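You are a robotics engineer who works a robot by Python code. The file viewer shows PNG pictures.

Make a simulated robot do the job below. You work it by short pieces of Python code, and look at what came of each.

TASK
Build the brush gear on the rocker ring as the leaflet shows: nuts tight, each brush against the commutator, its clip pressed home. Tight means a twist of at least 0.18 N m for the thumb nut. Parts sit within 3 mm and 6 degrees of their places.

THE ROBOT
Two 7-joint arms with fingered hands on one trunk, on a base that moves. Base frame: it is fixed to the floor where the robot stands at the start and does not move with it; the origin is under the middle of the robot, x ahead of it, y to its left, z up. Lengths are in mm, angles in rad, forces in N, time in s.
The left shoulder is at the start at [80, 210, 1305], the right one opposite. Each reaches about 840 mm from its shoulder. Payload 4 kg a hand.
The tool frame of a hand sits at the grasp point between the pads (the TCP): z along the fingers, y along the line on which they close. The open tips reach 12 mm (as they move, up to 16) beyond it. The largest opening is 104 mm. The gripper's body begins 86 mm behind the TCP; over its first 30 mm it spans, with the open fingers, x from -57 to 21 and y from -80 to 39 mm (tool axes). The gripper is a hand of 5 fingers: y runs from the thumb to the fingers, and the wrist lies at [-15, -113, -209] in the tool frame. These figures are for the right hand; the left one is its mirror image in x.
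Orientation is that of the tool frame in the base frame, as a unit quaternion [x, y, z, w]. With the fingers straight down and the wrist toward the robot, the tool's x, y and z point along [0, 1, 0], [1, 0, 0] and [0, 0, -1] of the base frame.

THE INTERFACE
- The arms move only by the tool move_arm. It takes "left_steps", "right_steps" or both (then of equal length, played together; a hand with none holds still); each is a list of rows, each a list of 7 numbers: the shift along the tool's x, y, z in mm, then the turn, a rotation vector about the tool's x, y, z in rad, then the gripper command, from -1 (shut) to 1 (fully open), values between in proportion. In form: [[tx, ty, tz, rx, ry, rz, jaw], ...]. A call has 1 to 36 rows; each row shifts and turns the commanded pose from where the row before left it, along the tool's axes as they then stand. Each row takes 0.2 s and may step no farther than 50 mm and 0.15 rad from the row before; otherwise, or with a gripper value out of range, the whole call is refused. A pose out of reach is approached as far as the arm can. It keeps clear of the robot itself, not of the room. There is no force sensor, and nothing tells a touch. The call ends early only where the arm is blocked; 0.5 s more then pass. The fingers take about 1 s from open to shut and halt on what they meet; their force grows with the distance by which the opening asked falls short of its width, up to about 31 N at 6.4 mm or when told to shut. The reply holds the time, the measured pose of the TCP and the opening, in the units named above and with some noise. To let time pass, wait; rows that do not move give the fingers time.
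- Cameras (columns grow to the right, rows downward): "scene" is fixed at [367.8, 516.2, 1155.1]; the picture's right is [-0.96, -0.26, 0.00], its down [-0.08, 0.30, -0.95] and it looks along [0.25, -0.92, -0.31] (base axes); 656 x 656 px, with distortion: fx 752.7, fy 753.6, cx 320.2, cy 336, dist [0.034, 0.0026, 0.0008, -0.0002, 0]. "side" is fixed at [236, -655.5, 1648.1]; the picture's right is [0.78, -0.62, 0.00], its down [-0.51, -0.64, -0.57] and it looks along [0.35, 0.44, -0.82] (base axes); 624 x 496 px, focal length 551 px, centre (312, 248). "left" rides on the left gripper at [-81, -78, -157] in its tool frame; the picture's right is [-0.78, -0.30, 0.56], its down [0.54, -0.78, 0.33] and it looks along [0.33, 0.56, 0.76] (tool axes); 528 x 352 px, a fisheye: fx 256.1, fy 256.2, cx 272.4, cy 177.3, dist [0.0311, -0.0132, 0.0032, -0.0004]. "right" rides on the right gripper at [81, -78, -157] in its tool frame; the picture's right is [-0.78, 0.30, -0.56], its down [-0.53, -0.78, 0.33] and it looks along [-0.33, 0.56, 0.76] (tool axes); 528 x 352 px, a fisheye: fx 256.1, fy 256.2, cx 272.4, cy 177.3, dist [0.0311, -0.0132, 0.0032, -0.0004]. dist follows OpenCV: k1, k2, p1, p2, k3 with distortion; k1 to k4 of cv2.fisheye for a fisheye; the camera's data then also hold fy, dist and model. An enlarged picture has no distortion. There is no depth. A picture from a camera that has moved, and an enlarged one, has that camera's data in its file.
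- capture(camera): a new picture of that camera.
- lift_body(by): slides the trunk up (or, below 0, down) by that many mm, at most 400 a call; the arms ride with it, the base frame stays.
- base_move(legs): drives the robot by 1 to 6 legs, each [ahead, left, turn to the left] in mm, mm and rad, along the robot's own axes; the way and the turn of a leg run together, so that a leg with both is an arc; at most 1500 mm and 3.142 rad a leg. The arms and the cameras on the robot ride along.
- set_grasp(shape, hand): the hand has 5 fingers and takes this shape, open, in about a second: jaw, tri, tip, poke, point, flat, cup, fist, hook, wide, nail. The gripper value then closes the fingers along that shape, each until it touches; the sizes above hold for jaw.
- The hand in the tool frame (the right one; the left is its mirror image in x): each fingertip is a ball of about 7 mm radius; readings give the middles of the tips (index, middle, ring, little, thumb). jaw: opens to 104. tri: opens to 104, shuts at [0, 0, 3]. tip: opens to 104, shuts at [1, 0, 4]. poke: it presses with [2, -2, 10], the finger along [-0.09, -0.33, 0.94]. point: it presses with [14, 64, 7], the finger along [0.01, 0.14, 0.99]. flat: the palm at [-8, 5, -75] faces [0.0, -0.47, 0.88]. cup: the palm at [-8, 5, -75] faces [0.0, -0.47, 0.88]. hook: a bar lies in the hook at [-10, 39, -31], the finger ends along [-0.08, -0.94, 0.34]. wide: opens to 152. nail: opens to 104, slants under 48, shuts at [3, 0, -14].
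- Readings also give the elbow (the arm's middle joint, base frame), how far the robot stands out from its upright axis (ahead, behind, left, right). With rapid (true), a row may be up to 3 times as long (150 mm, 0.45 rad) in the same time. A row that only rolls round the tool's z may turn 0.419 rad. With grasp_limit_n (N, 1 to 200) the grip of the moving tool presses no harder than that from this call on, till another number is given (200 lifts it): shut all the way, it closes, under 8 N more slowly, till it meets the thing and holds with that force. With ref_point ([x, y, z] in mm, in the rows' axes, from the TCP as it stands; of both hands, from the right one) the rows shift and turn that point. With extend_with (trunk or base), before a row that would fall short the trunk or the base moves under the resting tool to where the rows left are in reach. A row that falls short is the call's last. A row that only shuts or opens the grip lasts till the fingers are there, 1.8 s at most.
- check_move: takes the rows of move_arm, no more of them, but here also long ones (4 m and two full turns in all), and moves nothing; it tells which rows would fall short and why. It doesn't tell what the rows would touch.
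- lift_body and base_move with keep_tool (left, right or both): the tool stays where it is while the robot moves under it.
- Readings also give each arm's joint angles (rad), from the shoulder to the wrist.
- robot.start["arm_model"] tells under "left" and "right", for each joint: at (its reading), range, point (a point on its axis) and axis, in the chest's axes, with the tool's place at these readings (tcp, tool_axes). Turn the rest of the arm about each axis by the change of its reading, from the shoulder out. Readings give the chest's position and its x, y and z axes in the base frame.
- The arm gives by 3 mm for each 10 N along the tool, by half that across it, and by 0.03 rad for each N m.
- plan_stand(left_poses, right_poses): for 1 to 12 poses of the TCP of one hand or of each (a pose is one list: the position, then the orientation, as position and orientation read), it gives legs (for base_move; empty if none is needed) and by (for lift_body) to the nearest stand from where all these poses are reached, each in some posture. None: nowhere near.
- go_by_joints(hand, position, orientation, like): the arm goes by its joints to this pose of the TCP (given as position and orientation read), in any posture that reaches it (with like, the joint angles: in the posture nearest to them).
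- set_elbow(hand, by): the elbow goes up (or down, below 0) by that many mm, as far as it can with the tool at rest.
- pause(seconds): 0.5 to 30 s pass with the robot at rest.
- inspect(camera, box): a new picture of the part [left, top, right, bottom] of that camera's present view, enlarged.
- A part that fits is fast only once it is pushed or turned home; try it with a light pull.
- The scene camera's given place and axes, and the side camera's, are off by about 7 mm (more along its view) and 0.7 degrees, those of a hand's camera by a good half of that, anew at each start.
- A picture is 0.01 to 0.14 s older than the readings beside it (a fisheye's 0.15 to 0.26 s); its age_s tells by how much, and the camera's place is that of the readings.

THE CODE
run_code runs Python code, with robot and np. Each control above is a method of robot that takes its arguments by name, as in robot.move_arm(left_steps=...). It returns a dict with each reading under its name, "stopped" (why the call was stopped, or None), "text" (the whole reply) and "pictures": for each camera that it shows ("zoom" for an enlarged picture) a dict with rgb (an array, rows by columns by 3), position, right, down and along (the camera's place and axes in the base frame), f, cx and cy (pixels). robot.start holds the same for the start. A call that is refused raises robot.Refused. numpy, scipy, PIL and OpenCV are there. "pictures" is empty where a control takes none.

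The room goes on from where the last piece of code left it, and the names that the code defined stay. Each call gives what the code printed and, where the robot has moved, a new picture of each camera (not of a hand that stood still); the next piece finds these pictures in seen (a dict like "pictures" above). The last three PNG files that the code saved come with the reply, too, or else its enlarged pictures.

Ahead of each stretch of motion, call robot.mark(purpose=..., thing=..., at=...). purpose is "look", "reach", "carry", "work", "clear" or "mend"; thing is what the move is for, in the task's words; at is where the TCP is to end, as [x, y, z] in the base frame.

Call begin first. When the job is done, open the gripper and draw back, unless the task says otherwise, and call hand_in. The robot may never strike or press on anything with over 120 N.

Request:
begin()

```text
The code runs in /workdir/runs/start0.
t: 0.0
left_position: [541.2, 5.6, 1125.2]
left_orientation: [0.707, 0.707, -0.001, 0.0]
left_width: 104.0
left_shape: jaw
left_fingertips: [[-5.5, 58.0, 2.6], [10.4, 59.7, 3.8], [27.9, 59.4, 0.1], [42.9, 57.2, -19.4], [0.1, -59.2, 2.3]]
left_joint angles: [-0.473, 0.857, -0.035, 1.578, -0.279, -1.841, 0.346]
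left_elbow: [268.3, 111.7, 1092.5]
right_position: [317.8, -287.9, 1059.8]
right_orientation: [0.707, 0.707, 0.0, 0.0]
right_width: 103.5
right_shape: jaw
right_fingertips: [[5.5, 57.8, 2.7], [-12.0, 58.9, 3.8], [-27.3, 58.3, -0.3], [-43.1, 57.2, -19.1], [0.5, -59.2, 2.7]]
right_joint angles: [0.445, 0.103, 0.201, 2.482, 0.391, -2.012, -0.377]
right_elbow: [90.3, -209.5, 1002.4]
trunk travel left (down, up): [-680.0, 160.0]
robot x, y, heading: [-1.4, -0.2, -0.003]
stands out: [618.0, 270.0, 296.0, 349.0]
chest position: [2.8, -0.5, 1304.8]
chest axes: [[1.0, 0.0, -0.0021], [0.0, 1.0, 0.0007], [0.0021, -0.0007, 1.0]]
at 0 s; pictures: scene, right, left, side
```

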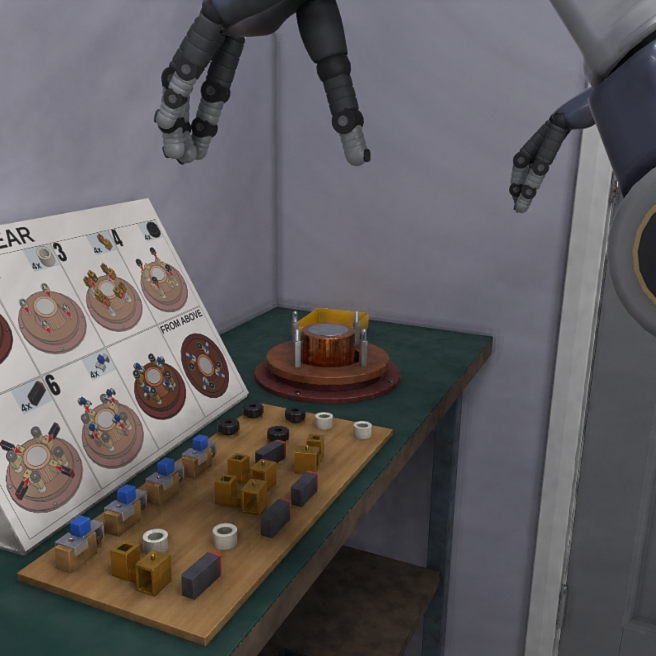

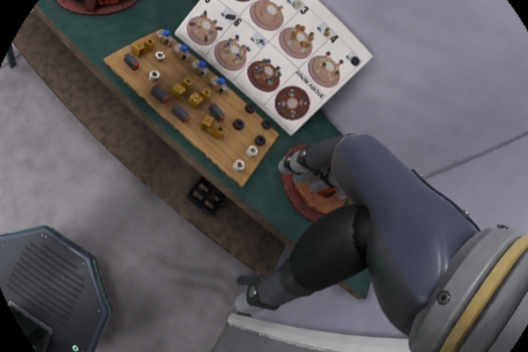

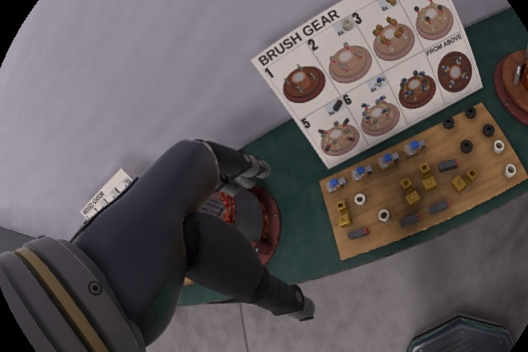

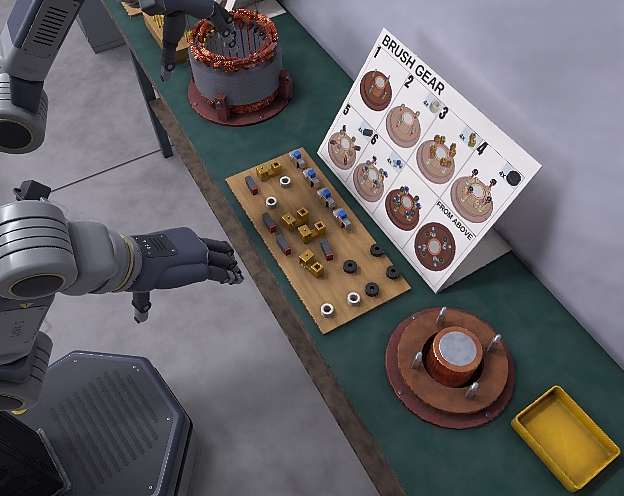

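```python
from PIL import Image
import cv2, json
print(robot.start.keys())
print({k:v for k,v in robot.start.items() if k not in('pictures','text')})
def sv(p,name):
    Image.fromarray(np.asarray(p['rgb']).astype(np.uint8)).save(name)
r=robot.inspect(camera='side',box=[315,20,555,300]); sv(r['pictures']['zoom'],'a.png'); print({k:v for k,v in r['pictures']['zoom'].items() if k!='rgb'}, r['pictures']['zoom']['rgb'].shape)
r=robot.inspect(camera='scene',box=[0,190,260,560]); sv(r['pictures']['zoom'],'b.png')
r=robot.inspect(camera='left',box=[245,0,490,170]); sv(r['pictures']['zoom'],'c.png')
print(r['text'])
```

```text
dict_keys(['stopped', 'text', 't', 'left_position', 'left_orientation', 'left_width', 'left_shape', 'left_fingertips', 'left_joint angles', 'left_elbow', 'right_position', 'right_orientation', 'right_width', 'right_shape', 'right_fingertips', 'right_joint angles', 'right_elbow', 'trunk travel left (down, up)', 'robot x, y, heading', 'stands out', 'chest position', 'chest axes', 'pictures', 'arm_model'])
{'stopped': None, 't': 0.0, 'left_position': [541.2, 5.6, 1125.2], 'left_orientation': [0.707, 0.707, -0.001, 0.0], 'left_width': 104.0, 'left_shape': 'jaw', 'left_fingertips': [[-5.5, 58.0, 2.6], [10.4, 59.7, 3.8], [27.9, 59.4, 0.1], [42.9, 57.2, -19.4], [0.1, -59.2, 2.3]], 'left_joint angles': [-0.473, 0.857, -0.035, 1.578, -0.279, -1.841, 0.346], 'left_elbow': [268.3, 111.7, 1092.5], 'right_position': [317.8, -287.9, 1059.8], 'right_orientation': [0.707, 0.707, 0.0, 0.0], 'right_width': 103.5, 'right_shape': 'jaw', 'right_fingertips': [[5.5, 57.8, 2.7], [-12.0, 58.9, 3.8], [-27.3, 58.3, -0.3], [-43.1, 57.2, -19.1], [0.5, -59.2, 2.7]], 'right_joint angles': [0.445, 0.103, 0.201, 2.482, 0.391, -2.012, -0.377], 'right_elbow': [90.3, -209.5, 1002.4], 'trunk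 travel left (down, up)': [-680.0, 160.0], 'robot x, y, heading': [-1.4, -0.2, -0.003], 'stands out': [618.0, 270.0, 296.0, 349.0], 'chest position': [2.8, -0.5, 1304.8], 'chest axes': [[1.0, 0.0, -0.0021], [0.0, 1.0, 0.0007], [0.0021, -0.0007, 1.0]], 'arm_model': {'left': {'at': [-0.47211, 0.85608, -0.0356, 1.57848, -0.27855, -1.84185, 0.3461], 'range': [[-1.8675, 1.8675], [-1.15192, 2.16421], [-2.56563, 2.56563], [0.03491, 2.56563], [-2.86234, 2.86234], [-2.00713, 2.00713], [-3.00197, 3.00197]], 'point': [[77.1, 211.0, 70.1], [77.3, 211.0, 0.1], [138.0, 180.0, -58.7], [268.2, 114.3, -211.1], [308.4, 89.9, -125.1], [422.7, 23.4, 30.2], [465.0, 23.3, -25.6]], 'axis': [[-0.0021, 0.0007, 1.0], [-0.4548, -0.8906, -0.0003], [-0.674, 0.344, 0.6537], [-0.4752, -0.8795, -0.0272], [-0.5603, 0.3263, -0.7613], [-0.2703, -0.9408, -0.2043], [-0.6043, 0.0006, 0.7968]], 'slides': [False, False, False, False, False, False, False], 'tcp': [536.8, 8.2, -178.7], 'tool_axes': [[0.0, 1.0, -0.0007], [1.0, 0.0, 0.0031], [0.0031, -0.0007, -1.0]]}, 'right': {'at': [0.44454, 0.10263, 0.20089, 2.48203, 0.39165, -2.01167, -0.37664], 'range': [[-1.8675, 1.8675], [-1.15192, 2.16421], [-2.56563, 2.56563], [0.03491, 2.56563], [-2.86234, 2.86234], [-2.00713, 2.00713], [-3.00197, 3.00197]], 'point': [[77.1, -209.0, 70.4], [77.3, -209.0, 0.4], [85.8, -213.1, -89.1], [89.8, -210.5, -300.0], [115.6, -232.3, -207.9], [199.6, -300.0, -34.8], [241.9, -300.1, -90.6]], 'axis': [[0.0021, -0.0007, -1.0], [-0.43, -0.9028, -0.0002], [0.0946, -0.0448, -0.9945], [-0.6006, -0.7993, -0.0211], [0.4117, -0.3318, 0.8488], [-0.2935, -0.93, -0.2212], [0.6046, -0.0014, -0.7965]], 'slides': [False, False, False, False, False, False, False], 'tcp': [313.8, -285.3, -243.6], 'tool_axes': [[0.0005, 1.0, -0.0013], [1.0, -0.0005, 0.0035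], [0.0035, -0.0013, -1.0]]}}}
{'position': array([ 236. , -655.5, 1648.1]), 'right': array([ 0.7813, -0.6241,  0.    ]), 'down': array([-0.5143, -0.6438, -0.5666]), 'along': array([ 0.3536,  0.4427, -0.824 ]), 'f': 975.6, 'cx': 94.1, 'cy': 403.9, 'age_s': 0.014} (496, 624, 3)
1.33 times; it has an f, cx and cy of its own
at 0 s; pictures: a.png, b.png, c.png
```

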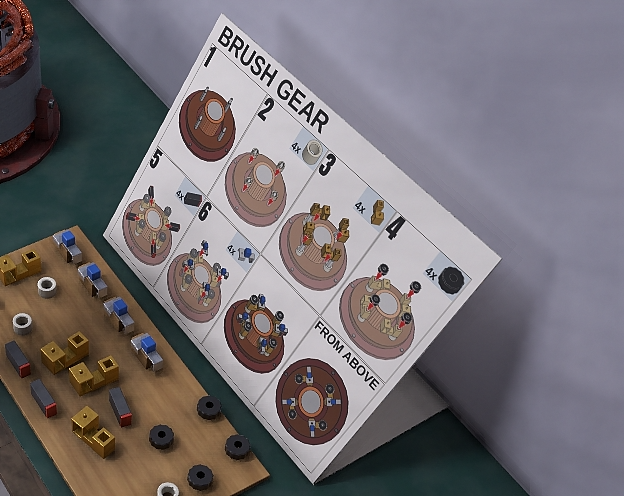

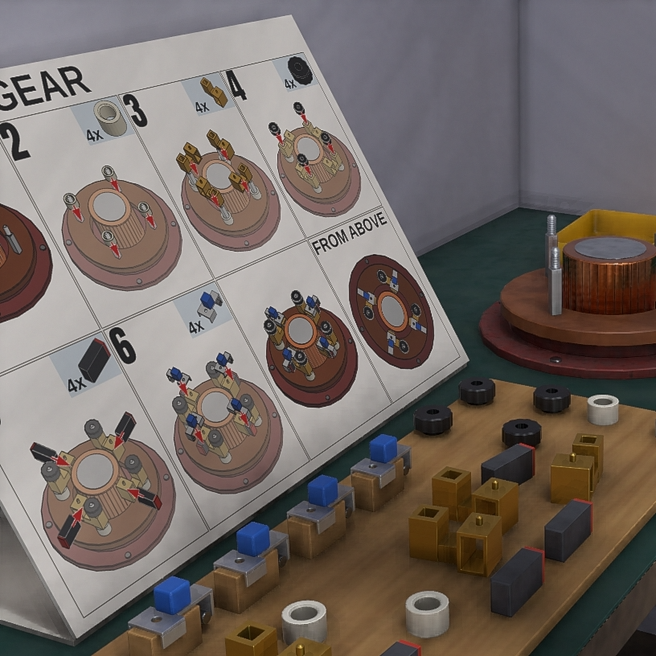

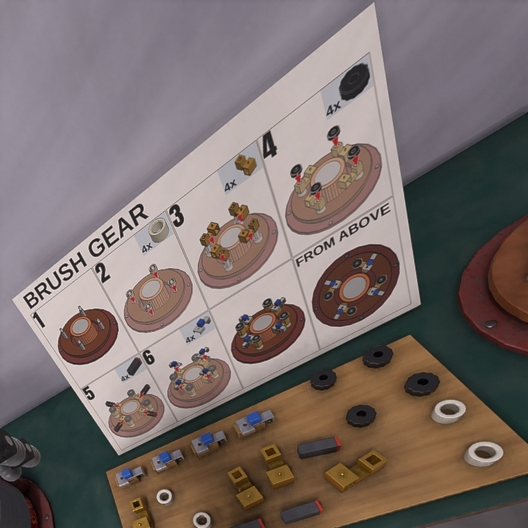

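```python
def zoom(cam,box,name=None):
    p=robot.inspect(camera=cam,box=[int(b) for b in box])['pictures']['zoom']
    if name: sv(p,name)
    return p
zoom('scene',[0,240,110,370],'a.png')
zoom('scene',[80,215,200,340],'b.png')
zoom('scene',[120,305,240,425],'c.png')
```

```text
at 0 s; pictures: a.png, b.png, c.png
```

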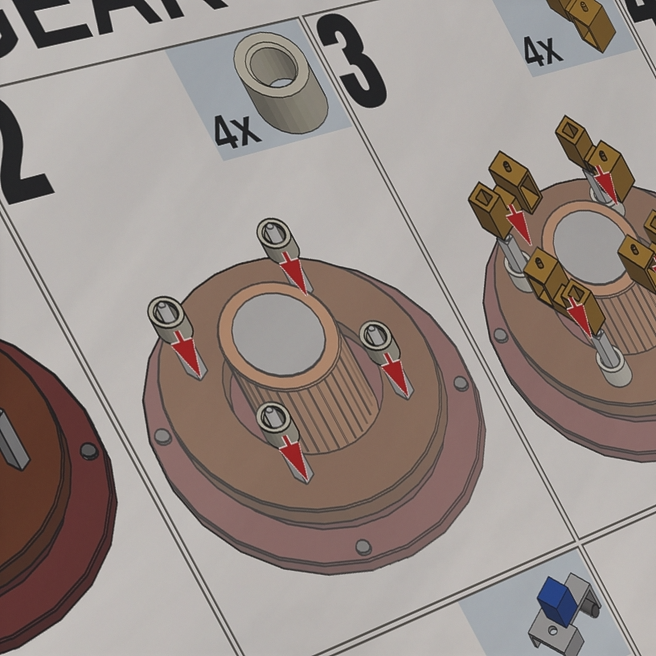

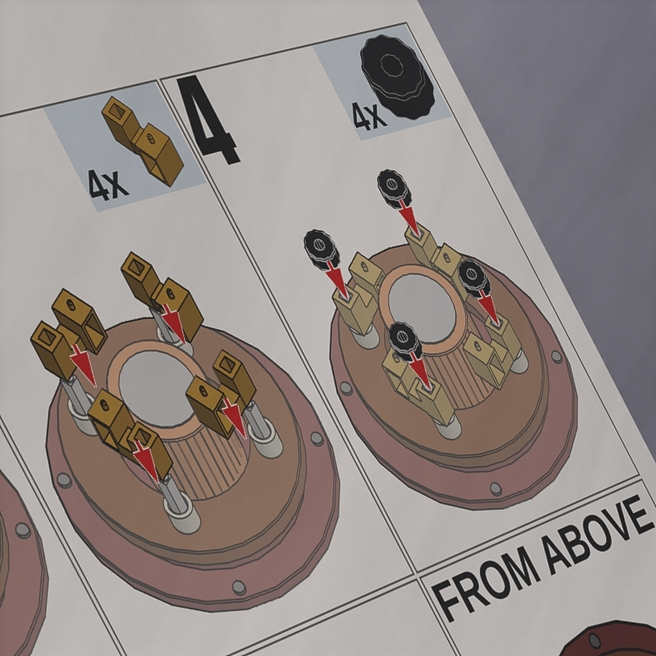

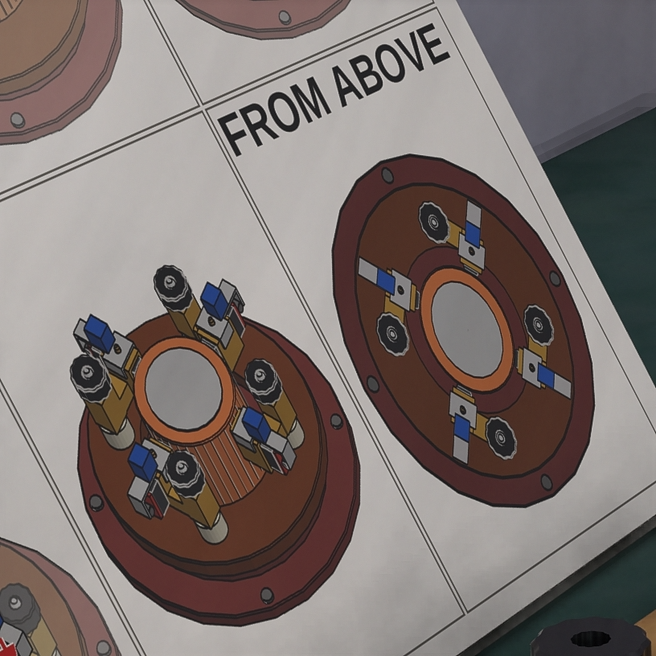

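```python
zoom('scene',[0,370,120,520],'a.png')
zoom('scene',[60,345,170,475],'b.png')
zoom('side',[400,210,480,280],'c.png')
```

```text
at 0 s; pictures: a.png, b.png, c.png
```

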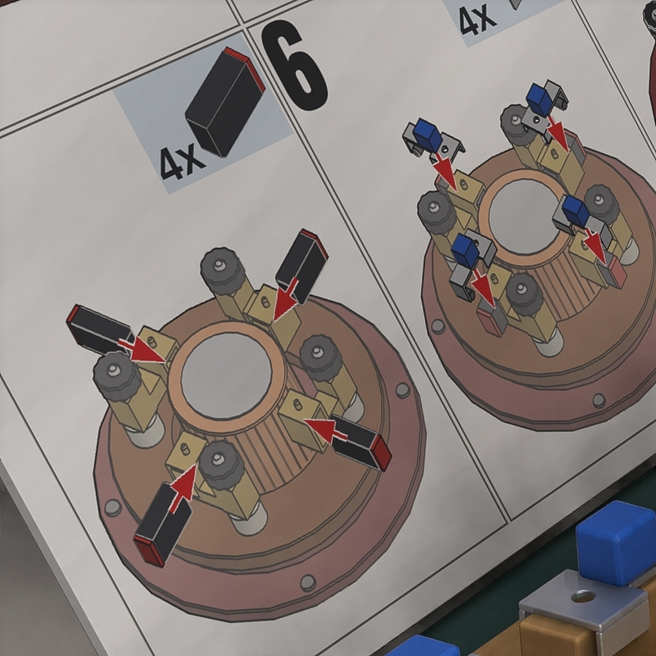

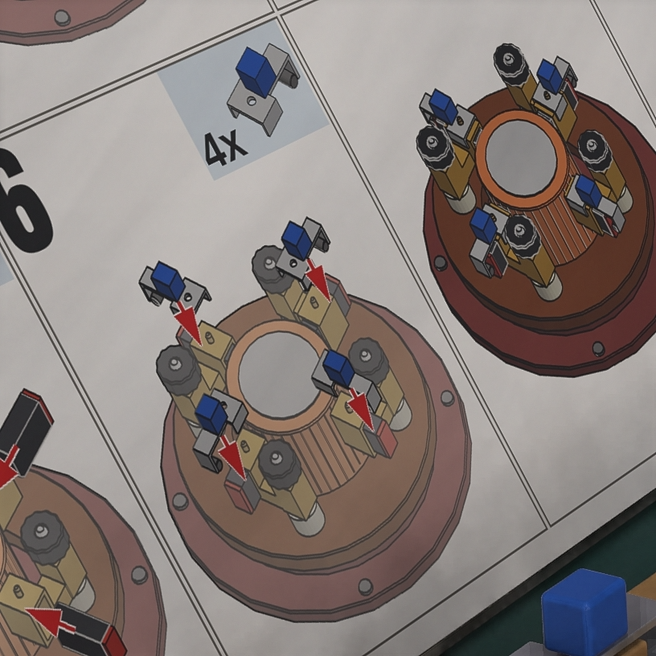

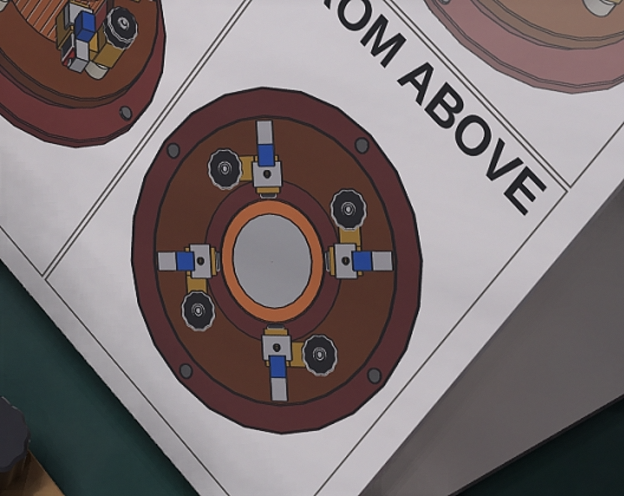

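```python
zoom('scene',[270,295,390,405],'a.png')
zoom('side',[385,295,525,435],'b.png')
zoom('side',[220,140,420,340],'c.png')
```

```text
at 0 s; pictures: a.png, b.png, c.png
```

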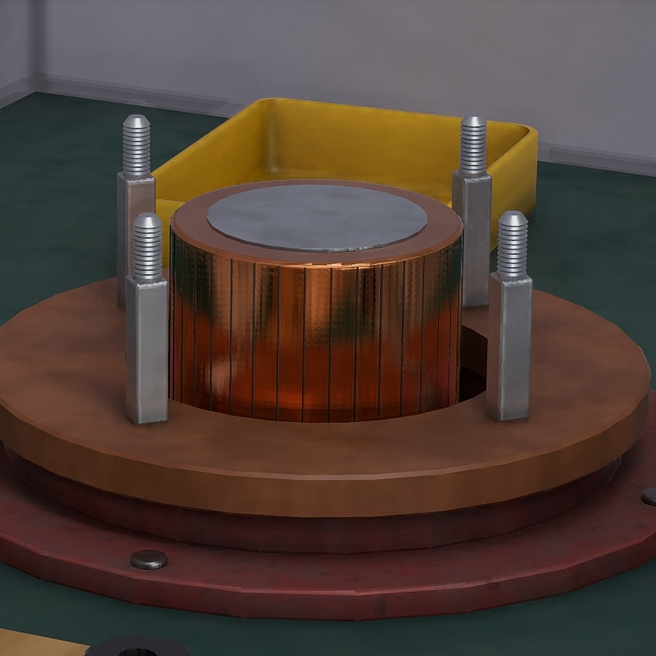

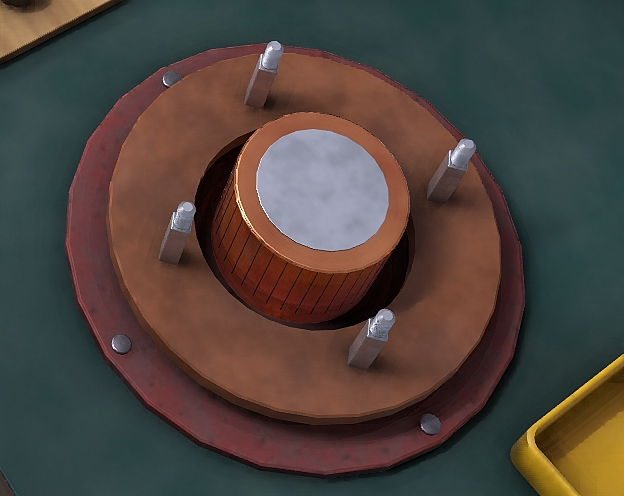

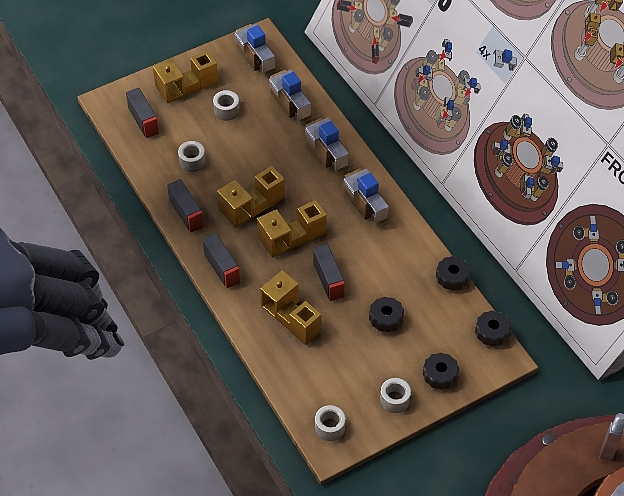

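```python
zoom('scene',[45,495,165,615],'a.png')
zoom('scene',[205,425,330,545],'b.png')
zoom('scene',[130,425,240,535],'c.png')
```

```text
at 0 s; pictures: a.png, b.png, c.png
```

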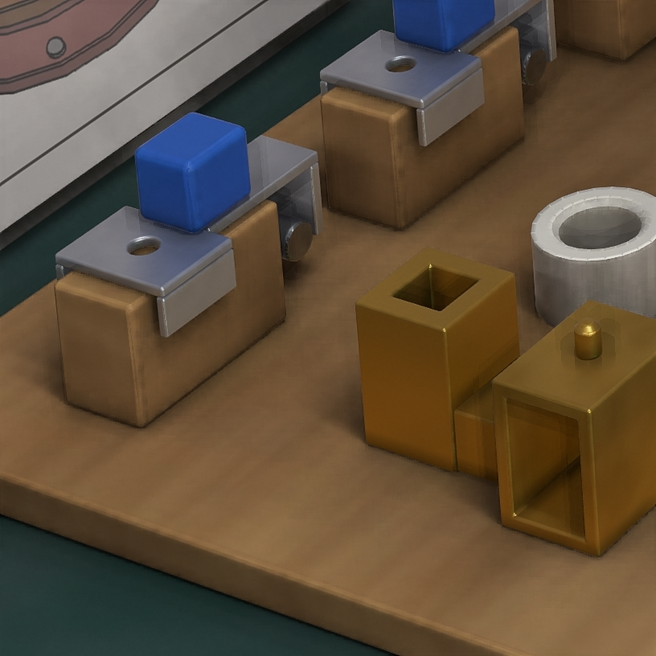

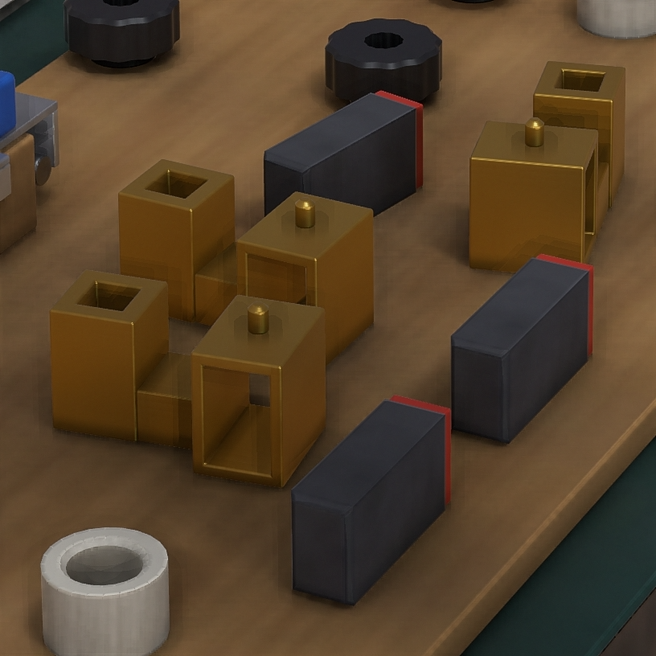

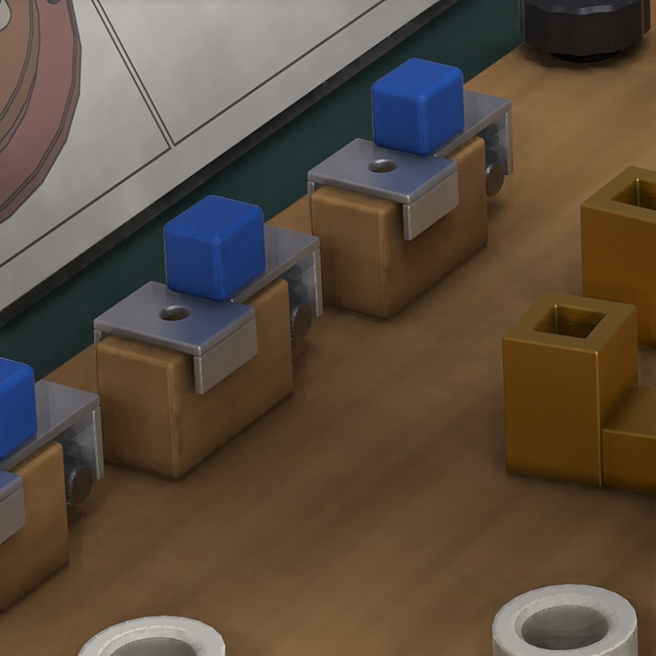

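```python
import os, pickle, time
print(os.getcwd(), os.listdir('.'))
for k,p in robot.start['pictures'].items():
    print(k,{a:b for a,b in p.items() if a!='rgb'})
def camR(p): return np.array([p['right'],p['down'],p['along']],float)
def ray(p,uv):
    d=np.array([(uv[0]-p['cx'])/p['f'],(uv[1]-p['cy'])/p.get('fy',p['f']),1.0])
    d=camR(p).T@d
    return np.array(p['position'],float), d/np.linalg.norm(d)
def proj(p,X):
    X=np.atleast_2d(X); c=(X-np.array(p['position']))@camR(p).T
    return np.stack([p['f']*c[:,0]/c[:,2]+p['cx'],p.get('fy',p['f'])*c[:,1]/c[:,2]+p['cy']],1)
def tri(rays):
    A=np.zeros((3,3));b=np.zeros(3)
    for o,d in rays:
        M=np.eye(3)-np.outer(d,d);A+=M;b+=M@o
    X=np.linalg.solve(A,b)
    return X,[float(np.linalg.norm(np.cross(X-o,d))) for o,d in rays]
def onz(p,uv,z):
    o,d=ray(p,uv); return o+d*(z-o[2])/d[2]
zs=zoom('scene',[270,295,390,405]); zd=zoom('side',[385,295,525,435])
print({a:b for a,b in zs.items() if a!='rgb'});print({a:b for a,b in zd.items() if a!='rgb'})
for a,b in [((145,214),(274,45)),((513,212),(186,206)),((473,117),(385,313)),((136,116),(467,143)),((317,216),(323,189))]:
    print(tri([ray(zs,a),ray(zd,b)]))
```

```text
/workdir/runs/start0 ['now.json', '.link', '.new', 'a.png', '.mark', 'c.png', '.shown', 'printed.txt', 'pics', 'b.png']
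scene {'position': array([ 367.8,  516.2, 1155.1]), 'right': array([-0.9648, -0.2629,  0.    ]), 'down': array([-0.0816,  0.2994, -0.9506]), 'along': array([ 0.2499, -0.9172, -0.3103]), 'f': 752.7, 'cx': 320.2, 'cy': 336.0, 'fy': 753.6, 'dist': array([ 0.034 ,  0.0026,  0.0008, -0.0002,  0.    ]), 'model': 'radial', 'age_s': 0.016}
right {'position': array([ 240.7, -205.8, 1215.8]), 'right': array([ 0.2945, -0.778 ,  0.5551]), 'down': array([-0.7786, -0.5321, -0.3326]), 'along': array([ 0.5541, -0.3342, -0.7624]), 'f': 256.1, 'cx': 272.4, 'cy': 177.3, 'fy': 256.2, 'dist': array([ 0.0311, -0.0132,  0.0032, -0.0004]), 'model': 'fisheye', 'age_s': 0.184}
left {'position': array([ 464.1,  -75. , 1282.6]), 'right': array([-0.2972, -0.776 , -0.5562]), 'down': array([-0.7766,  0.5354, -0.332 ]), 'along': array([ 0.5555,  0.3333, -0.7618]), 'f': 256.1, 'cx': 272.4, 'cy': 177.3, 'fy': 256.2, 'dist': array([ 0.0311, -0.0132,  0.0032, -0.0004]), 'model': 'fisheye', 'age_s': 0.168}
side {'position': array([ 236. , -655.5, 1648.1]), 'right': array([ 0.7813, -0.6241,  0.    ]), 'down': array([-0.5143, -0.6438, -0.5666]), 'along': array([ 0.3536,  0.4427, -0.824 ]), 'f': 550.7, 'cx': 312.0, 'cy': 248.0, 'age_s': 0.014}
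{'position': array([ 367.8,  516.2, 1155.1]), 'right': array([-0.9648, -0.2629,  0.    ]), 'down': array([-0.0816,  0.2994, -0.9506]), 'along': array([ 0.2499, -0.9172, -0.3103]), 'f': 4114.8, 'cx': 274.3, 'cy': 251.6, 'age_s': 0.016}
{'position': array([ 236. , -655.5, 1648.1]), 'right': array([ 0.7813, -0.6241,  0.    ]), 'down': array([-0.5143, -0.6438, -0.5666]), 'along': array([ 0.3536,  0.4427, -0.824 ]), 'f': 1951.2, 'cx': -194.6, 'cy': -166.5, 'age_s': 0.014}
(array([ 672.58785402, -452.90967126,  837.67160431]), [6.8622491829358925, 6.862249182935975])
(array([ 583.02100813, -484.05296945,  836.01596802]), [7.579425817689112, 7.579425817689081])
(array([ 614.27462361, -572.80735914,  835.05952572]), [8.507071543492206, 8.507071543492064])
(array([ 703.35713877, -542.48840855,  837.24048135]), [7.855111162036775, 7.855111162036845])
(array([ 643.74421101, -514.21095395,  821.14553867]), [7.964423721657382, 7.964423721657246])
at 0 s; pictures: 017_zoom.png, 018_zoom.png
```

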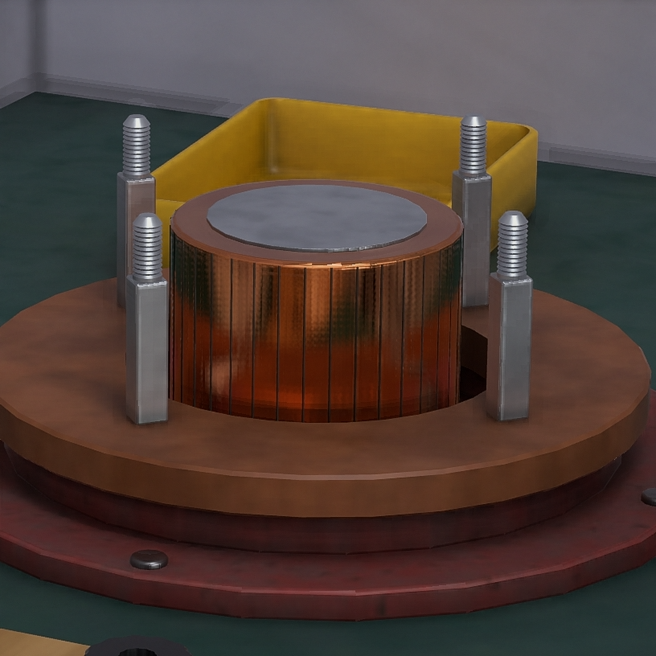

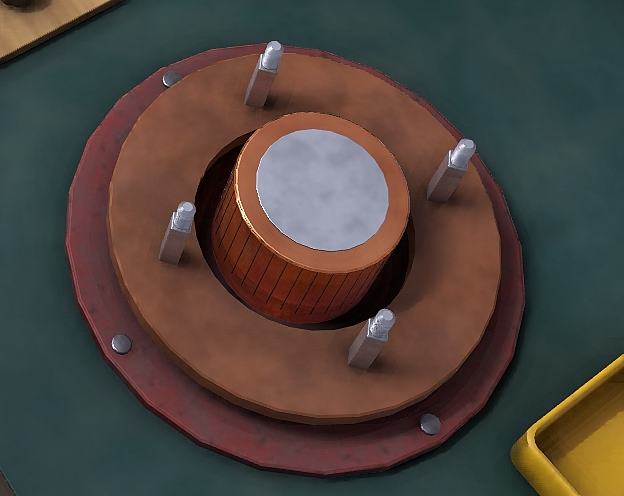

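```python
print(os.cpu_count())
p=zoom('left',[315,95,425,205],'a.png'); print({a:b for a,b in p.items() if a!='rgb'},p['rgb'].shape)
p=zoom('right',[100,25,290,190],'b.png'); print({a:b for a,b in p.items() if a!='rgb'},p['rgb'].shape)
p=zoom('scene',[150,0,400,200],'c.png')
```

```text
2
{'position': array([ 464.1,  -75. , 1282.6]), 'right': array([-0.2972, -0.776 , -0.5562]), 'down': array([-0.7766,  0.5354, -0.332 ]), 'along': array([ 0.5555,  0.3333, -0.7618]), 'f': 1000.6, 'cx': -168.6, 'cy': 390.5, 'age_s': 0.168} (528, 528, 3)
{'position': array([ 240.7, -205.8, 1215.8]), 'right': array([ 0.2945, -0.778 ,  0.5551]), 'down': array([-0.7786, -0.5321, -0.3326]), 'along': array([ 0.5541, -0.3342, -0.7624]), 'f': 533.9, 'cx': 486.4, 'cy': 463.2, 'age_s': 0.184} (528, 528, 3)
at 0 s; pictures: a.png, b.png, c.png
```

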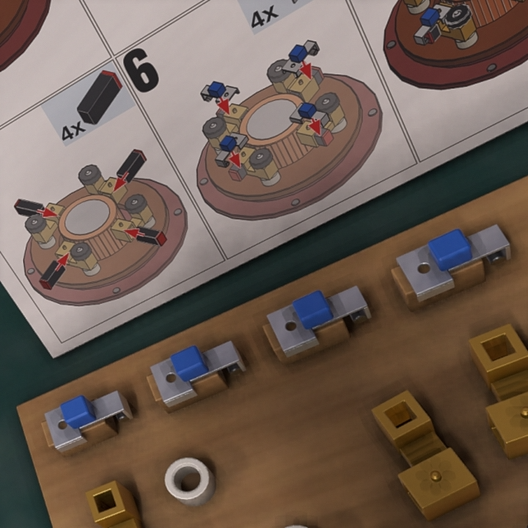

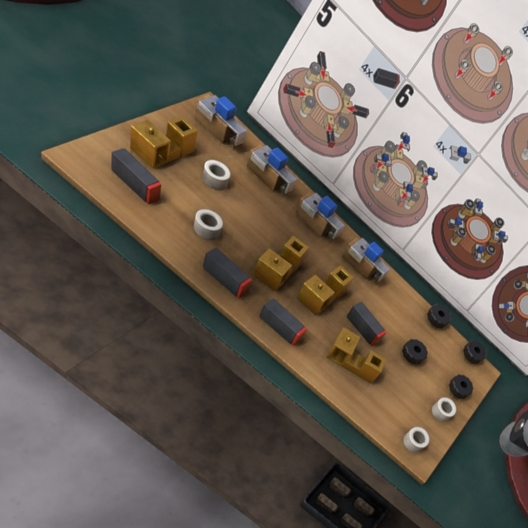

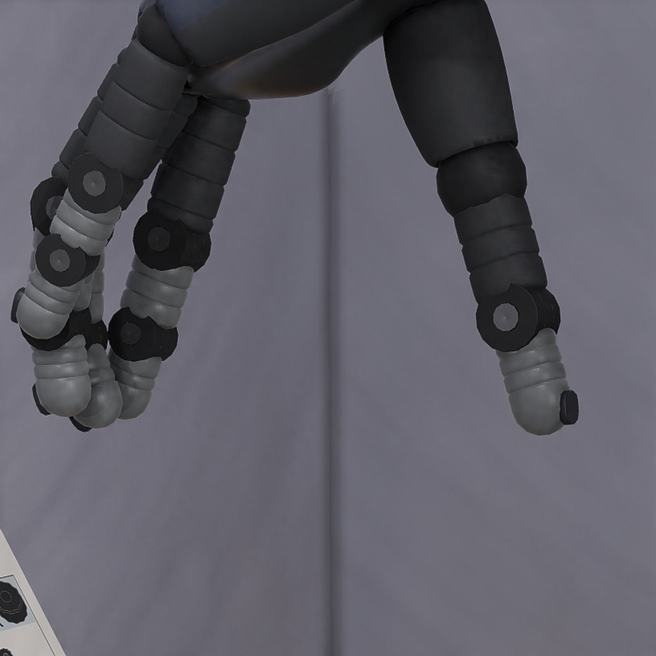

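```python
SZ={'scene':(656,656),'side':(624,496),'left':(528,352),'right':(528,352)}
def raw_zoom(cam,box):
    return robot.inspect(camera=cam,box=[int(round(b)) for b in box])['pictures']['zoom']
def mosaic(cam,box,tile=None,f=None):
    if tile is None: tile={'scene':(109,109),'side':(104,82),'left':(88,88),'right':(88,88)}[cam]
    W,H=SZ[cam]; tiles=[]
    nx=max(1,int(np.ceil((box[2]-box[0]-6)/(tile[0]-6)))); ny=max(1,int(np.ceil((box[3]-box[1]-6)/(tile[1]-6))))
    for y in np.linspace(box[1],box[3]-tile[1],ny):
        for x in np.linspace(box[0],box[2]-tile[0],nx):
            x0=int(np.clip(x,0,W-tile[0]));y0=int(np.clip(y,0,H-tile[1]))
            tiles.append(raw_zoom(cam,[x0,y0,x0+tile[0],y0+tile[1]]))
    return tiles
t0=time.time()
T0={}
T0['scene']=mosaic('scene',[0,190,420,656])
T0['side']=mosaic('side',[215,20,550,440])
print(time.time()-t0)
T0['left']=mosaic('left',[245,0,528,270])
T0['right']=mosaic('right',[100,0,380,230])
print(time.time()-t0,{k:len(v) for k,v in T0.items()})
for k in T0:
    print(k,[(round(t['f']),np.round(t['along'],3).tolist()) for t in T0[k][:3]])
pickle.dump(T0,open('T0.pkl','wb'))
Image.fromarray(np.zeros((8,8,3),np.uint8)).save('a.png')
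```

```text
42.97989892959595
78.35232710838318 {'scene': 25, 'side': 24, 'left': 16, 'right': 12}
scene [(4548, [0.25, -0.917, -0.31]), (4544, [0.25, -0.917, -0.31]), (4537, [0.25, -0.917, -0.31])]
side [(3304, [0.354, 0.443, -0.824]), (3304, [0.354, 0.443, -0.824]), (3304, [0.354, 0.443, -0.824])]
left [(1122, [0.556, 0.333, -0.762]), (985, [0.556, 0.333, -0.762]), (764, [0.556, 0.333, -0.762])]
right [(850, [0.554, -0.334, -0.762]), (1028, [0.554, -0.334, -0.762]), (1141, [0.554, -0.334, -0.762])]
at 0 s; pictures: a.png
```

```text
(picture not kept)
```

```python
lib='''
import numpy as np, cv2, pickle, time
from PIL import Image
from scipy.spatial.transform import Rotation as Ro
from scipy.optimize import least_squares
def orth(M):
    u,s,vt=np.linalg.svd(M); return u@vt
class View:
    def __init__(s,cam,tiles,st=None):
        s.cam=cam; s.tiles=[dict(rgb=np.asarray(t['rgb']).astype(np.uint8),f=float(t['f']),cx=float(t['cx']),cy=float(t['cy'])) for t in tiles]
        s.p0=np.mean([t['position'] for t in tiles],0)
        s.R0=orth(np.mean([np.array([t['right'],t['down'],t['along']]) for t in tiles],0)); s.st=st
        s.f=max(t['f'] for t in s.tiles)
    def pose(s,cal):
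        d=cal[s.cam]; return s.p0+s.R0.T@d[:3], Ro.from_rotvec(d[3:]).as_matrix().T@s.R0
    def proj(s,X,cal):
        p,R=s.pose(cal); c=(np.asarray(X,float)-p)@R.T; return c[...,:2]/c[...,2:3]
    def ray(s,n,cal):
        p,R=s.pose(cal); d=R.T@np.array([n[0],n[1],1.]); return p,d/np.linalg.norm(d)
    def onz(s,n,z,cal):
        o,d=s.ray(n,cal); return o+d*(z-o[2])/d[2]
    def sample(s,N):
        N=np.asarray(N); out=np.zeros(N.shape[:2]+(3,),np.float32); best=np.zeros(N.shape[:2])
        for t in s.tiles:
            h,w=t['rgb'].shape[:2]
            u=(N[...,0]*t['f']+t['cx']+PXO).astype(np.float32); v=(N[...,1]*t['f']+t['cy']+PXO).astype(np.float32)
            m=np.minimum(np.minimum(u,w-1-u),np.minimum(v,h-1-v))
            sc=np.where(m>0,np.minimum(m,8)*t['f']+m*1e-2,0)
            k=sc>best
            if not k.any(): continue
            im=cv2.remap(t['rgb'].astype(np.float32),u,v,cv2.INTER_CUBIC,borderMode=cv2.BORDER_REPLICATE)
            out[k]=im[k]; best[k]=sc[k]
        s.valid=best>0
        return out
    def crop(s,n,half,size=640):
        g=(np.arange(size)-size/2)/(size/2)*half
        N=np.stack(np.meshgrid(n[0]+g,n[1]+g),-1)
        return s.sample(N), (np.array(n,float),half,size)
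PXO=-0.5
def c2n(ci,uv): n,half,size=ci; return n+(np.asarray(uv,float)-size/2)/(size/2)*half
def n2c(ci,N): n,half,size=ci; return (np.asarray(N)-n)/half*(size/2)+size/2
def u8(a): return np.clip(a,0,255).astype(np.uint8)
def save(a,name): Image.fromarray(u8(a)).save(name)
def gam(a,g=0.7): return 255*(np.clip(a,0,255)/255.)**g
def tri(rays):
    A=np.zeros((3,3));b=np.zeros(3)
    for o,d in rays:
        M=np.eye(3)-np.outer(d,d);A+=M;b+=M@o
    X=np.linalg.solve(A,b)
    return X,[round(float(np.linalg.norm(np.cross(X-o,d))),2) for o,d in rays]
def grid(im,step=50):
    im=u8(im).copy()
    for x in range(0,im.shape[1],step):
        for y in range(0,im.shape[0],step):
            cv2.drawMarker(im,(x,y),(0,255,255),cv2.MARKER_CROSS,3,1)
        cv2.putText(im,str(x),(x+1,10),cv2.FONT_HERSHEY_PLAIN,0.7,(0,255,255),1)
    for y in range(step,im.shape[0],step): cv2.putText(im,str(y),(0,y-2),cv2.FONT_HERSHEY_PLAIN,0.7,(0,255,255),1)
    return im
'''
open('lib.py','w').write(lib); exec(lib)
np.set_printoptions(precision=2,suppress=True,linewidth=160)
cal={k:np.zeros(6) for k in SZ}
V0={k:View(k,T0[k]) for k in T0}
# check the pixel convention from the tile data
t=robot.inspect(camera='side',box=[260,207,364,289])['pictures']['zoom']; print(t['f'],t['cx'],t['cy'],t['rgb'].shape)
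# leaflet corners
def npx(cam,uv):
    p=robot.start['pictures'][cam]
    K=np.array([[p['f'],0,p['cx']],[0,p.get('fy',p['f']),p['cy']],[0,0,1]])
    a=np.array(uv,float).reshape(-1,1,2)
    if cam=='side': return ((a[:,0]-[p['cx'],p['cy']])/p['f']).squeeze()
    if cam=='scene': return cv2.undistortPoints(a,K,np.array(p['dist'])).squeeze()
    return cv2.fisheye.undistortPoints(a,K,np.array(p['dist'])).squeeze()
C={'TR':{'scene':(149,198),'side':(543,166)},'BR':{'scene':(248,396),'side':(438,293),'left':(481,92),'right':(292,135)},'BL':{'scene':(26,553),'side':(318,153),'left':(328,169),'right':(175,33)},'TL':{'side':(385,28),'left':(250,56)}}
CX={}
for k,o in C.items():
    CX[k],e=tri([V0[c].ray(npx(c,uv),cal) for c,uv in o.items()]); print(k,CX[k],e)
```

```text
3304.4 312.0 248.0 (496, 624, 3)
TR [ 871.14 -423.54 1019.1 ] [6.76, 6.76]
BR [ 726.99 -407.25  752.02] [7.34, 12.93, 10.96, 11.05]
BL [783.38  10.94 755.09] [2.14, 6.71, 7.12, 6.13]
TL [ 926.57  -12.34 1026.5 ] [1.03, 1.03]
at 0 s; pictures: 099_zoom.png
```

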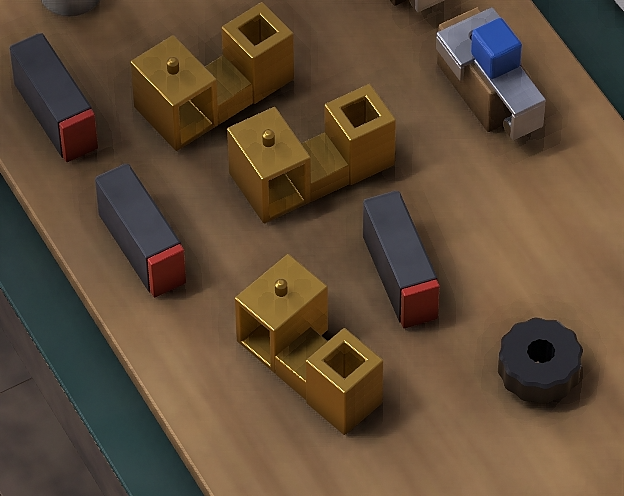

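```python
ex=(CX['BR']-CX['BL']); Lw=np.linalg.norm(ex); ex/=Lw
ey=CX['BL']-CX['TL']; ey-=ex*(ey@ex); Lh=np.linalg.norm(ey); ey/=Lh; print(Lw,Lh)
O=CX['TL']
Sg=3.0
gx,gy=np.meshgrid(np.arange(-10,430,1/Sg),np.arange(-10,310,1/Sg))
P=O+gx[...,None]*ex+gy[...,None]*ey
rect={}
for k in V0:
    rect[k]=V0[k].sample(V0[k].proj(P,cal))
im=np.vstack([np.hstack([rect['scene'],rect['side']]),np.hstack([rect['left'],rect['right']])])
save(cv2.resize(im,None,fx=.5,fy=.5,interpolation=cv2.INTER_AREA),'a.png')
```

```text
421.98817940485424 307.73352941077536
at 0 s; pictures: a.png
```

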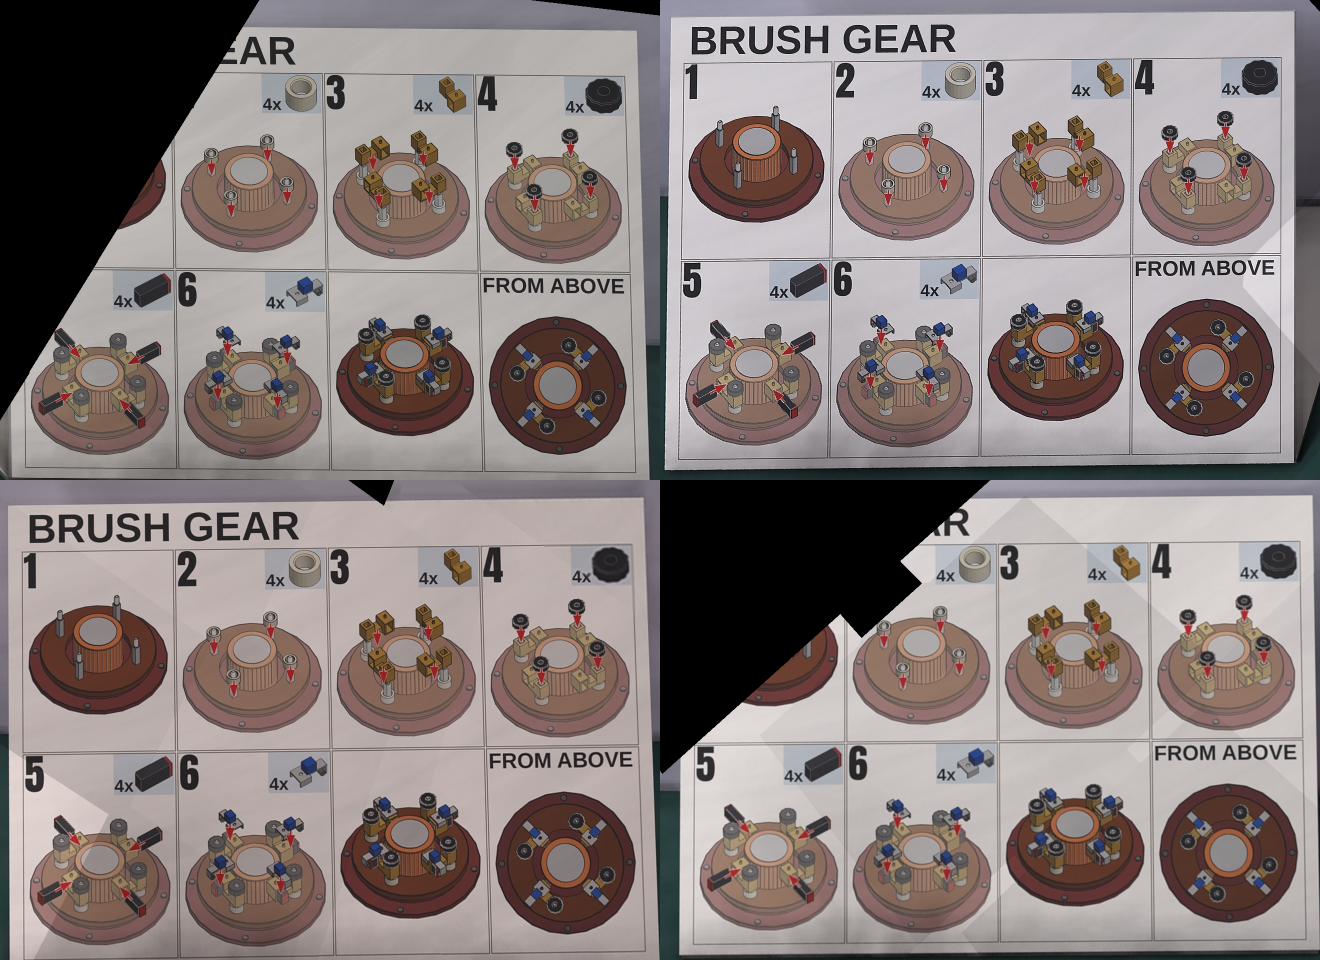

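```python
lib2='''
def gray(a): return cv2.cvtColor(np.asarray(a,np.float32),cv2.COLOR_RGB2GRAY)
def hp(a,s1=1.2,s2=8):
    g=np.log(gray(a).clip(0)+15); return cv2.GaussianBlur(g,(0,0),s1)-cv2.GaussianBlur(g,(0,0),s2)
def match(A,B,pt,h=24,sr=60,off=(0,0)):
    x,y=int(pt[0]),int(pt[1]); t=A[y-h:y+h+1,x-h:x+h+1]
    xo,yo=x+int(off[0]),y+int(off[1])
    x0,y0=max(0,xo-h-sr),max(0,yo-h-sr); w=B[y0:yo+h+sr+1,x0:xo+h+sr+1]
    if t.shape!=(2*h+1,2*h+1) or w.shape[0]<2*h+4 or w.shape[1]<2*h+4: return None,0
    r=cv2.matchTemplate(w,t,cv2.TM_CCOEFF_NORMED); j,i=np.unravel_index(r.argmax(),r.shape)
    if not(0<i<r.shape[1]-1 and 0<j<r.shape[0]-1): return None,0
    q=r[j-1:j+2,i-1:i+2].astype(float)
    g=np.array([q[1,2]-q[1,0],q[2,1]-q[0,1]])/2
    H=np.array([[q[1,2]-2*q[1,1]+q[1,0],(q[2,2]-q[2,0]-q[0,2]+q[0,0])/4],[0,q[2,1]-2*q[1,1]+q[0,1]]]);H[1,0]=H[0,1]
    try: d=-np.linalg.solve(H,g)
    except: return None,0
    if np.abs(d).max()>1.2: return None,0
    return np.array([x0+i+h+d[0],y0+j+h+d[1]]),r[j,i]
'''
open('lib.py','a').write(lib2); exec(lib2)
def leaf_obs(cal,O,ex,ey,sr):
    P=O+gx[...,None]*ex+gy[...,None]*ey
    rect={k:V0[k].sample(V0[k].proj(P,cal)) for k in V0}; val={k:cv2.erode(V0[k].valid.astype(np.uint8),np.ones((61,61))) for k in V0}
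    Hh={k:hp(rect[k]) for k in rect}
    mask=((gx>12)&(gx<405)&(gy>12)&(gy<285)).astype(np.uint8)
    pts=cv2.goodFeaturesToTrack(Hh['side'],120,0.05,55,mask=mask,blockSize=15)[:,0]
    out=[]
    X=lambda q:O+(q[0]/Sg-10)*ex+(q[1]/Sg-10)*ey
    for pt in pts:
        o={'side':V0['side'].proj(X(pt),cal)}
        for k in('scene','left','right'):
            q,sc=match(Hh['side'],Hh[k],pt,24,sr)
            if q is not None and sc>0.8 and val[k][int(q[1]),int(q[0])]: o[k]=V0[k].proj(X(q),cal)
        if len(o)>=3: out.append(o)
    return out,rect
LO,_=leaf_obs(cal,O,ex,ey,70); print(len(LO))
zs_n=lambda p,uv:np.array([(uv[0]-p['cx'])/p['f'],(uv[1]-p['cy'])/p['f']])
PO=[{'scene':zs_n(zs,a),'side':zs_n(zd,b)} for a,b in [((147,213),(274.5,45)),((513,212),(186,206)),((473,117),(385,313)),((136,116),(467,143)),((317,216),(323,189))]]
CAMS=['scene','side','left','right']
def prior(cal):
    r=[]
    for k in CAMS:
        s=np.array([5,5,8,.008,.008,.008]) if k in('scene','side') else np.array([3,3,4,.0045,.0045,.0045])
        r.append(cal[k]/s)
    return np.concatenate(r)
def ba0(obs,cal):
    def res(x,show=False):
        c={k:x[6*i:6*i+6] for i,k in enumerate(CAMS)}; r=[]
        for o,sig in obs:
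            X,e=tri([V0[k].ray(n,c) for k,n in o.items()])
            for k,n in o.items(): r.append((V0[k].proj(X,c)-n)*np.linalg.norm(X-V0[k].p0)/sig)
        return np.concatenate(r+[prior(c)])
    s=least_squares(res,np.concatenate([cal[k] for k in CAMS]),loss='soft_l1',x_scale=np.tile([1,1,1,.001,.001,.001],4))
    print(np.median(np.abs(s.fun)),np.percentile(np.abs(s.fun),95))
    return {k:s.x[6*i:6*i+6] for i,k in enumerate(CAMS)}
cal=ba0([(o,.15) for o in LO]+[(o,.4) for o in PO],cal)
for k in cal: print(k,cal[k][:3],np.degrees(cal[k][3:]))
for o in PO: print(tri([V0[k].ray(n,cal) for k,n in o.items()]))
```

```text
80
0.198767274944465 0.8328568113139946
scene [ 4.57 -2.75  5.52] [ 0.67 -0.13 -0.93]
side [ -2.16  -0.05 -15.29] [-0.38 -0.23  0.36]
left [ 1.21 -1.69  1.8 ] [ 0.29 -0.13  0.12]
right [-3.15 -1.52 -1.65] [ 0.16 -0.09 -0.08]
(array([ 665.48, -459.42,  848.01]), [0.23, 0.23])
(array([ 576.03, -490.69,  847.89]), [0.21, 0.21])
(array([ 607.43, -579.49,  847.33]), [0.09, 0.09])
(array([ 696.74, -548.91,  847.6 ]), [0.13, 0.13])
(array([ 636.68, -520.8 ,  832.41]), [0.08, 0.08])
at 0 s; pictures: none, as the robot has not moved
```

```python
Cb={'nl':{'scene':(206,638),'side':(226,179),'left':(342,259),'right':(104,58)},'fl':{'scene':(19,575),'side':(302,148),'left':(320,181)},'nr':{'scene':(393,429),'side':(323,333),'right':(243,186)},'fr':{'side':(411,288),'left':(482,102),'right':(278,135)}}
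BX={}
for k,o in Cb.items():
    BX[k],e=tri([V0[c].ray(npx(c,uv),cal) for c,uv in o.items()]); print(k,BX[k],e)
def topview(v,z,x0,x1,y0,y1,S=3):
    # picture: up = +x, left = +y
    yy,xx=np.meshgrid(y1-np.arange(0,y1-y0,1/S),x1-np.arange(0,x1-x0,1/S))
    return v.sample(v.proj(np.stack([xx,yy,np.full_like(xx,z)],-1),cal))
zb=np.mean([b[2] for b in BX.values()])
ims=[topview(V0[k],zb+22,530,780,-420,30) for k in('side','left')]
save(grid(gam(ims[0]),60),'a.png');save(grid(gam(ims[1]),60),'b.png')
```

```text
nl [572.43  70.38 767.56] [1.59, 0.3, 1.53, 2.2]
fl [757.25  40.29 765.22] [0.77, 1.16, 1.66]
nr [ 503.78 -340.23  769.15] [0.46, 0.28, 0.41]
fr [ 689.65 -371.9   767.02] [0.86, 2.15, 2.46]
at 0 s; pictures: a.png, b.png
```

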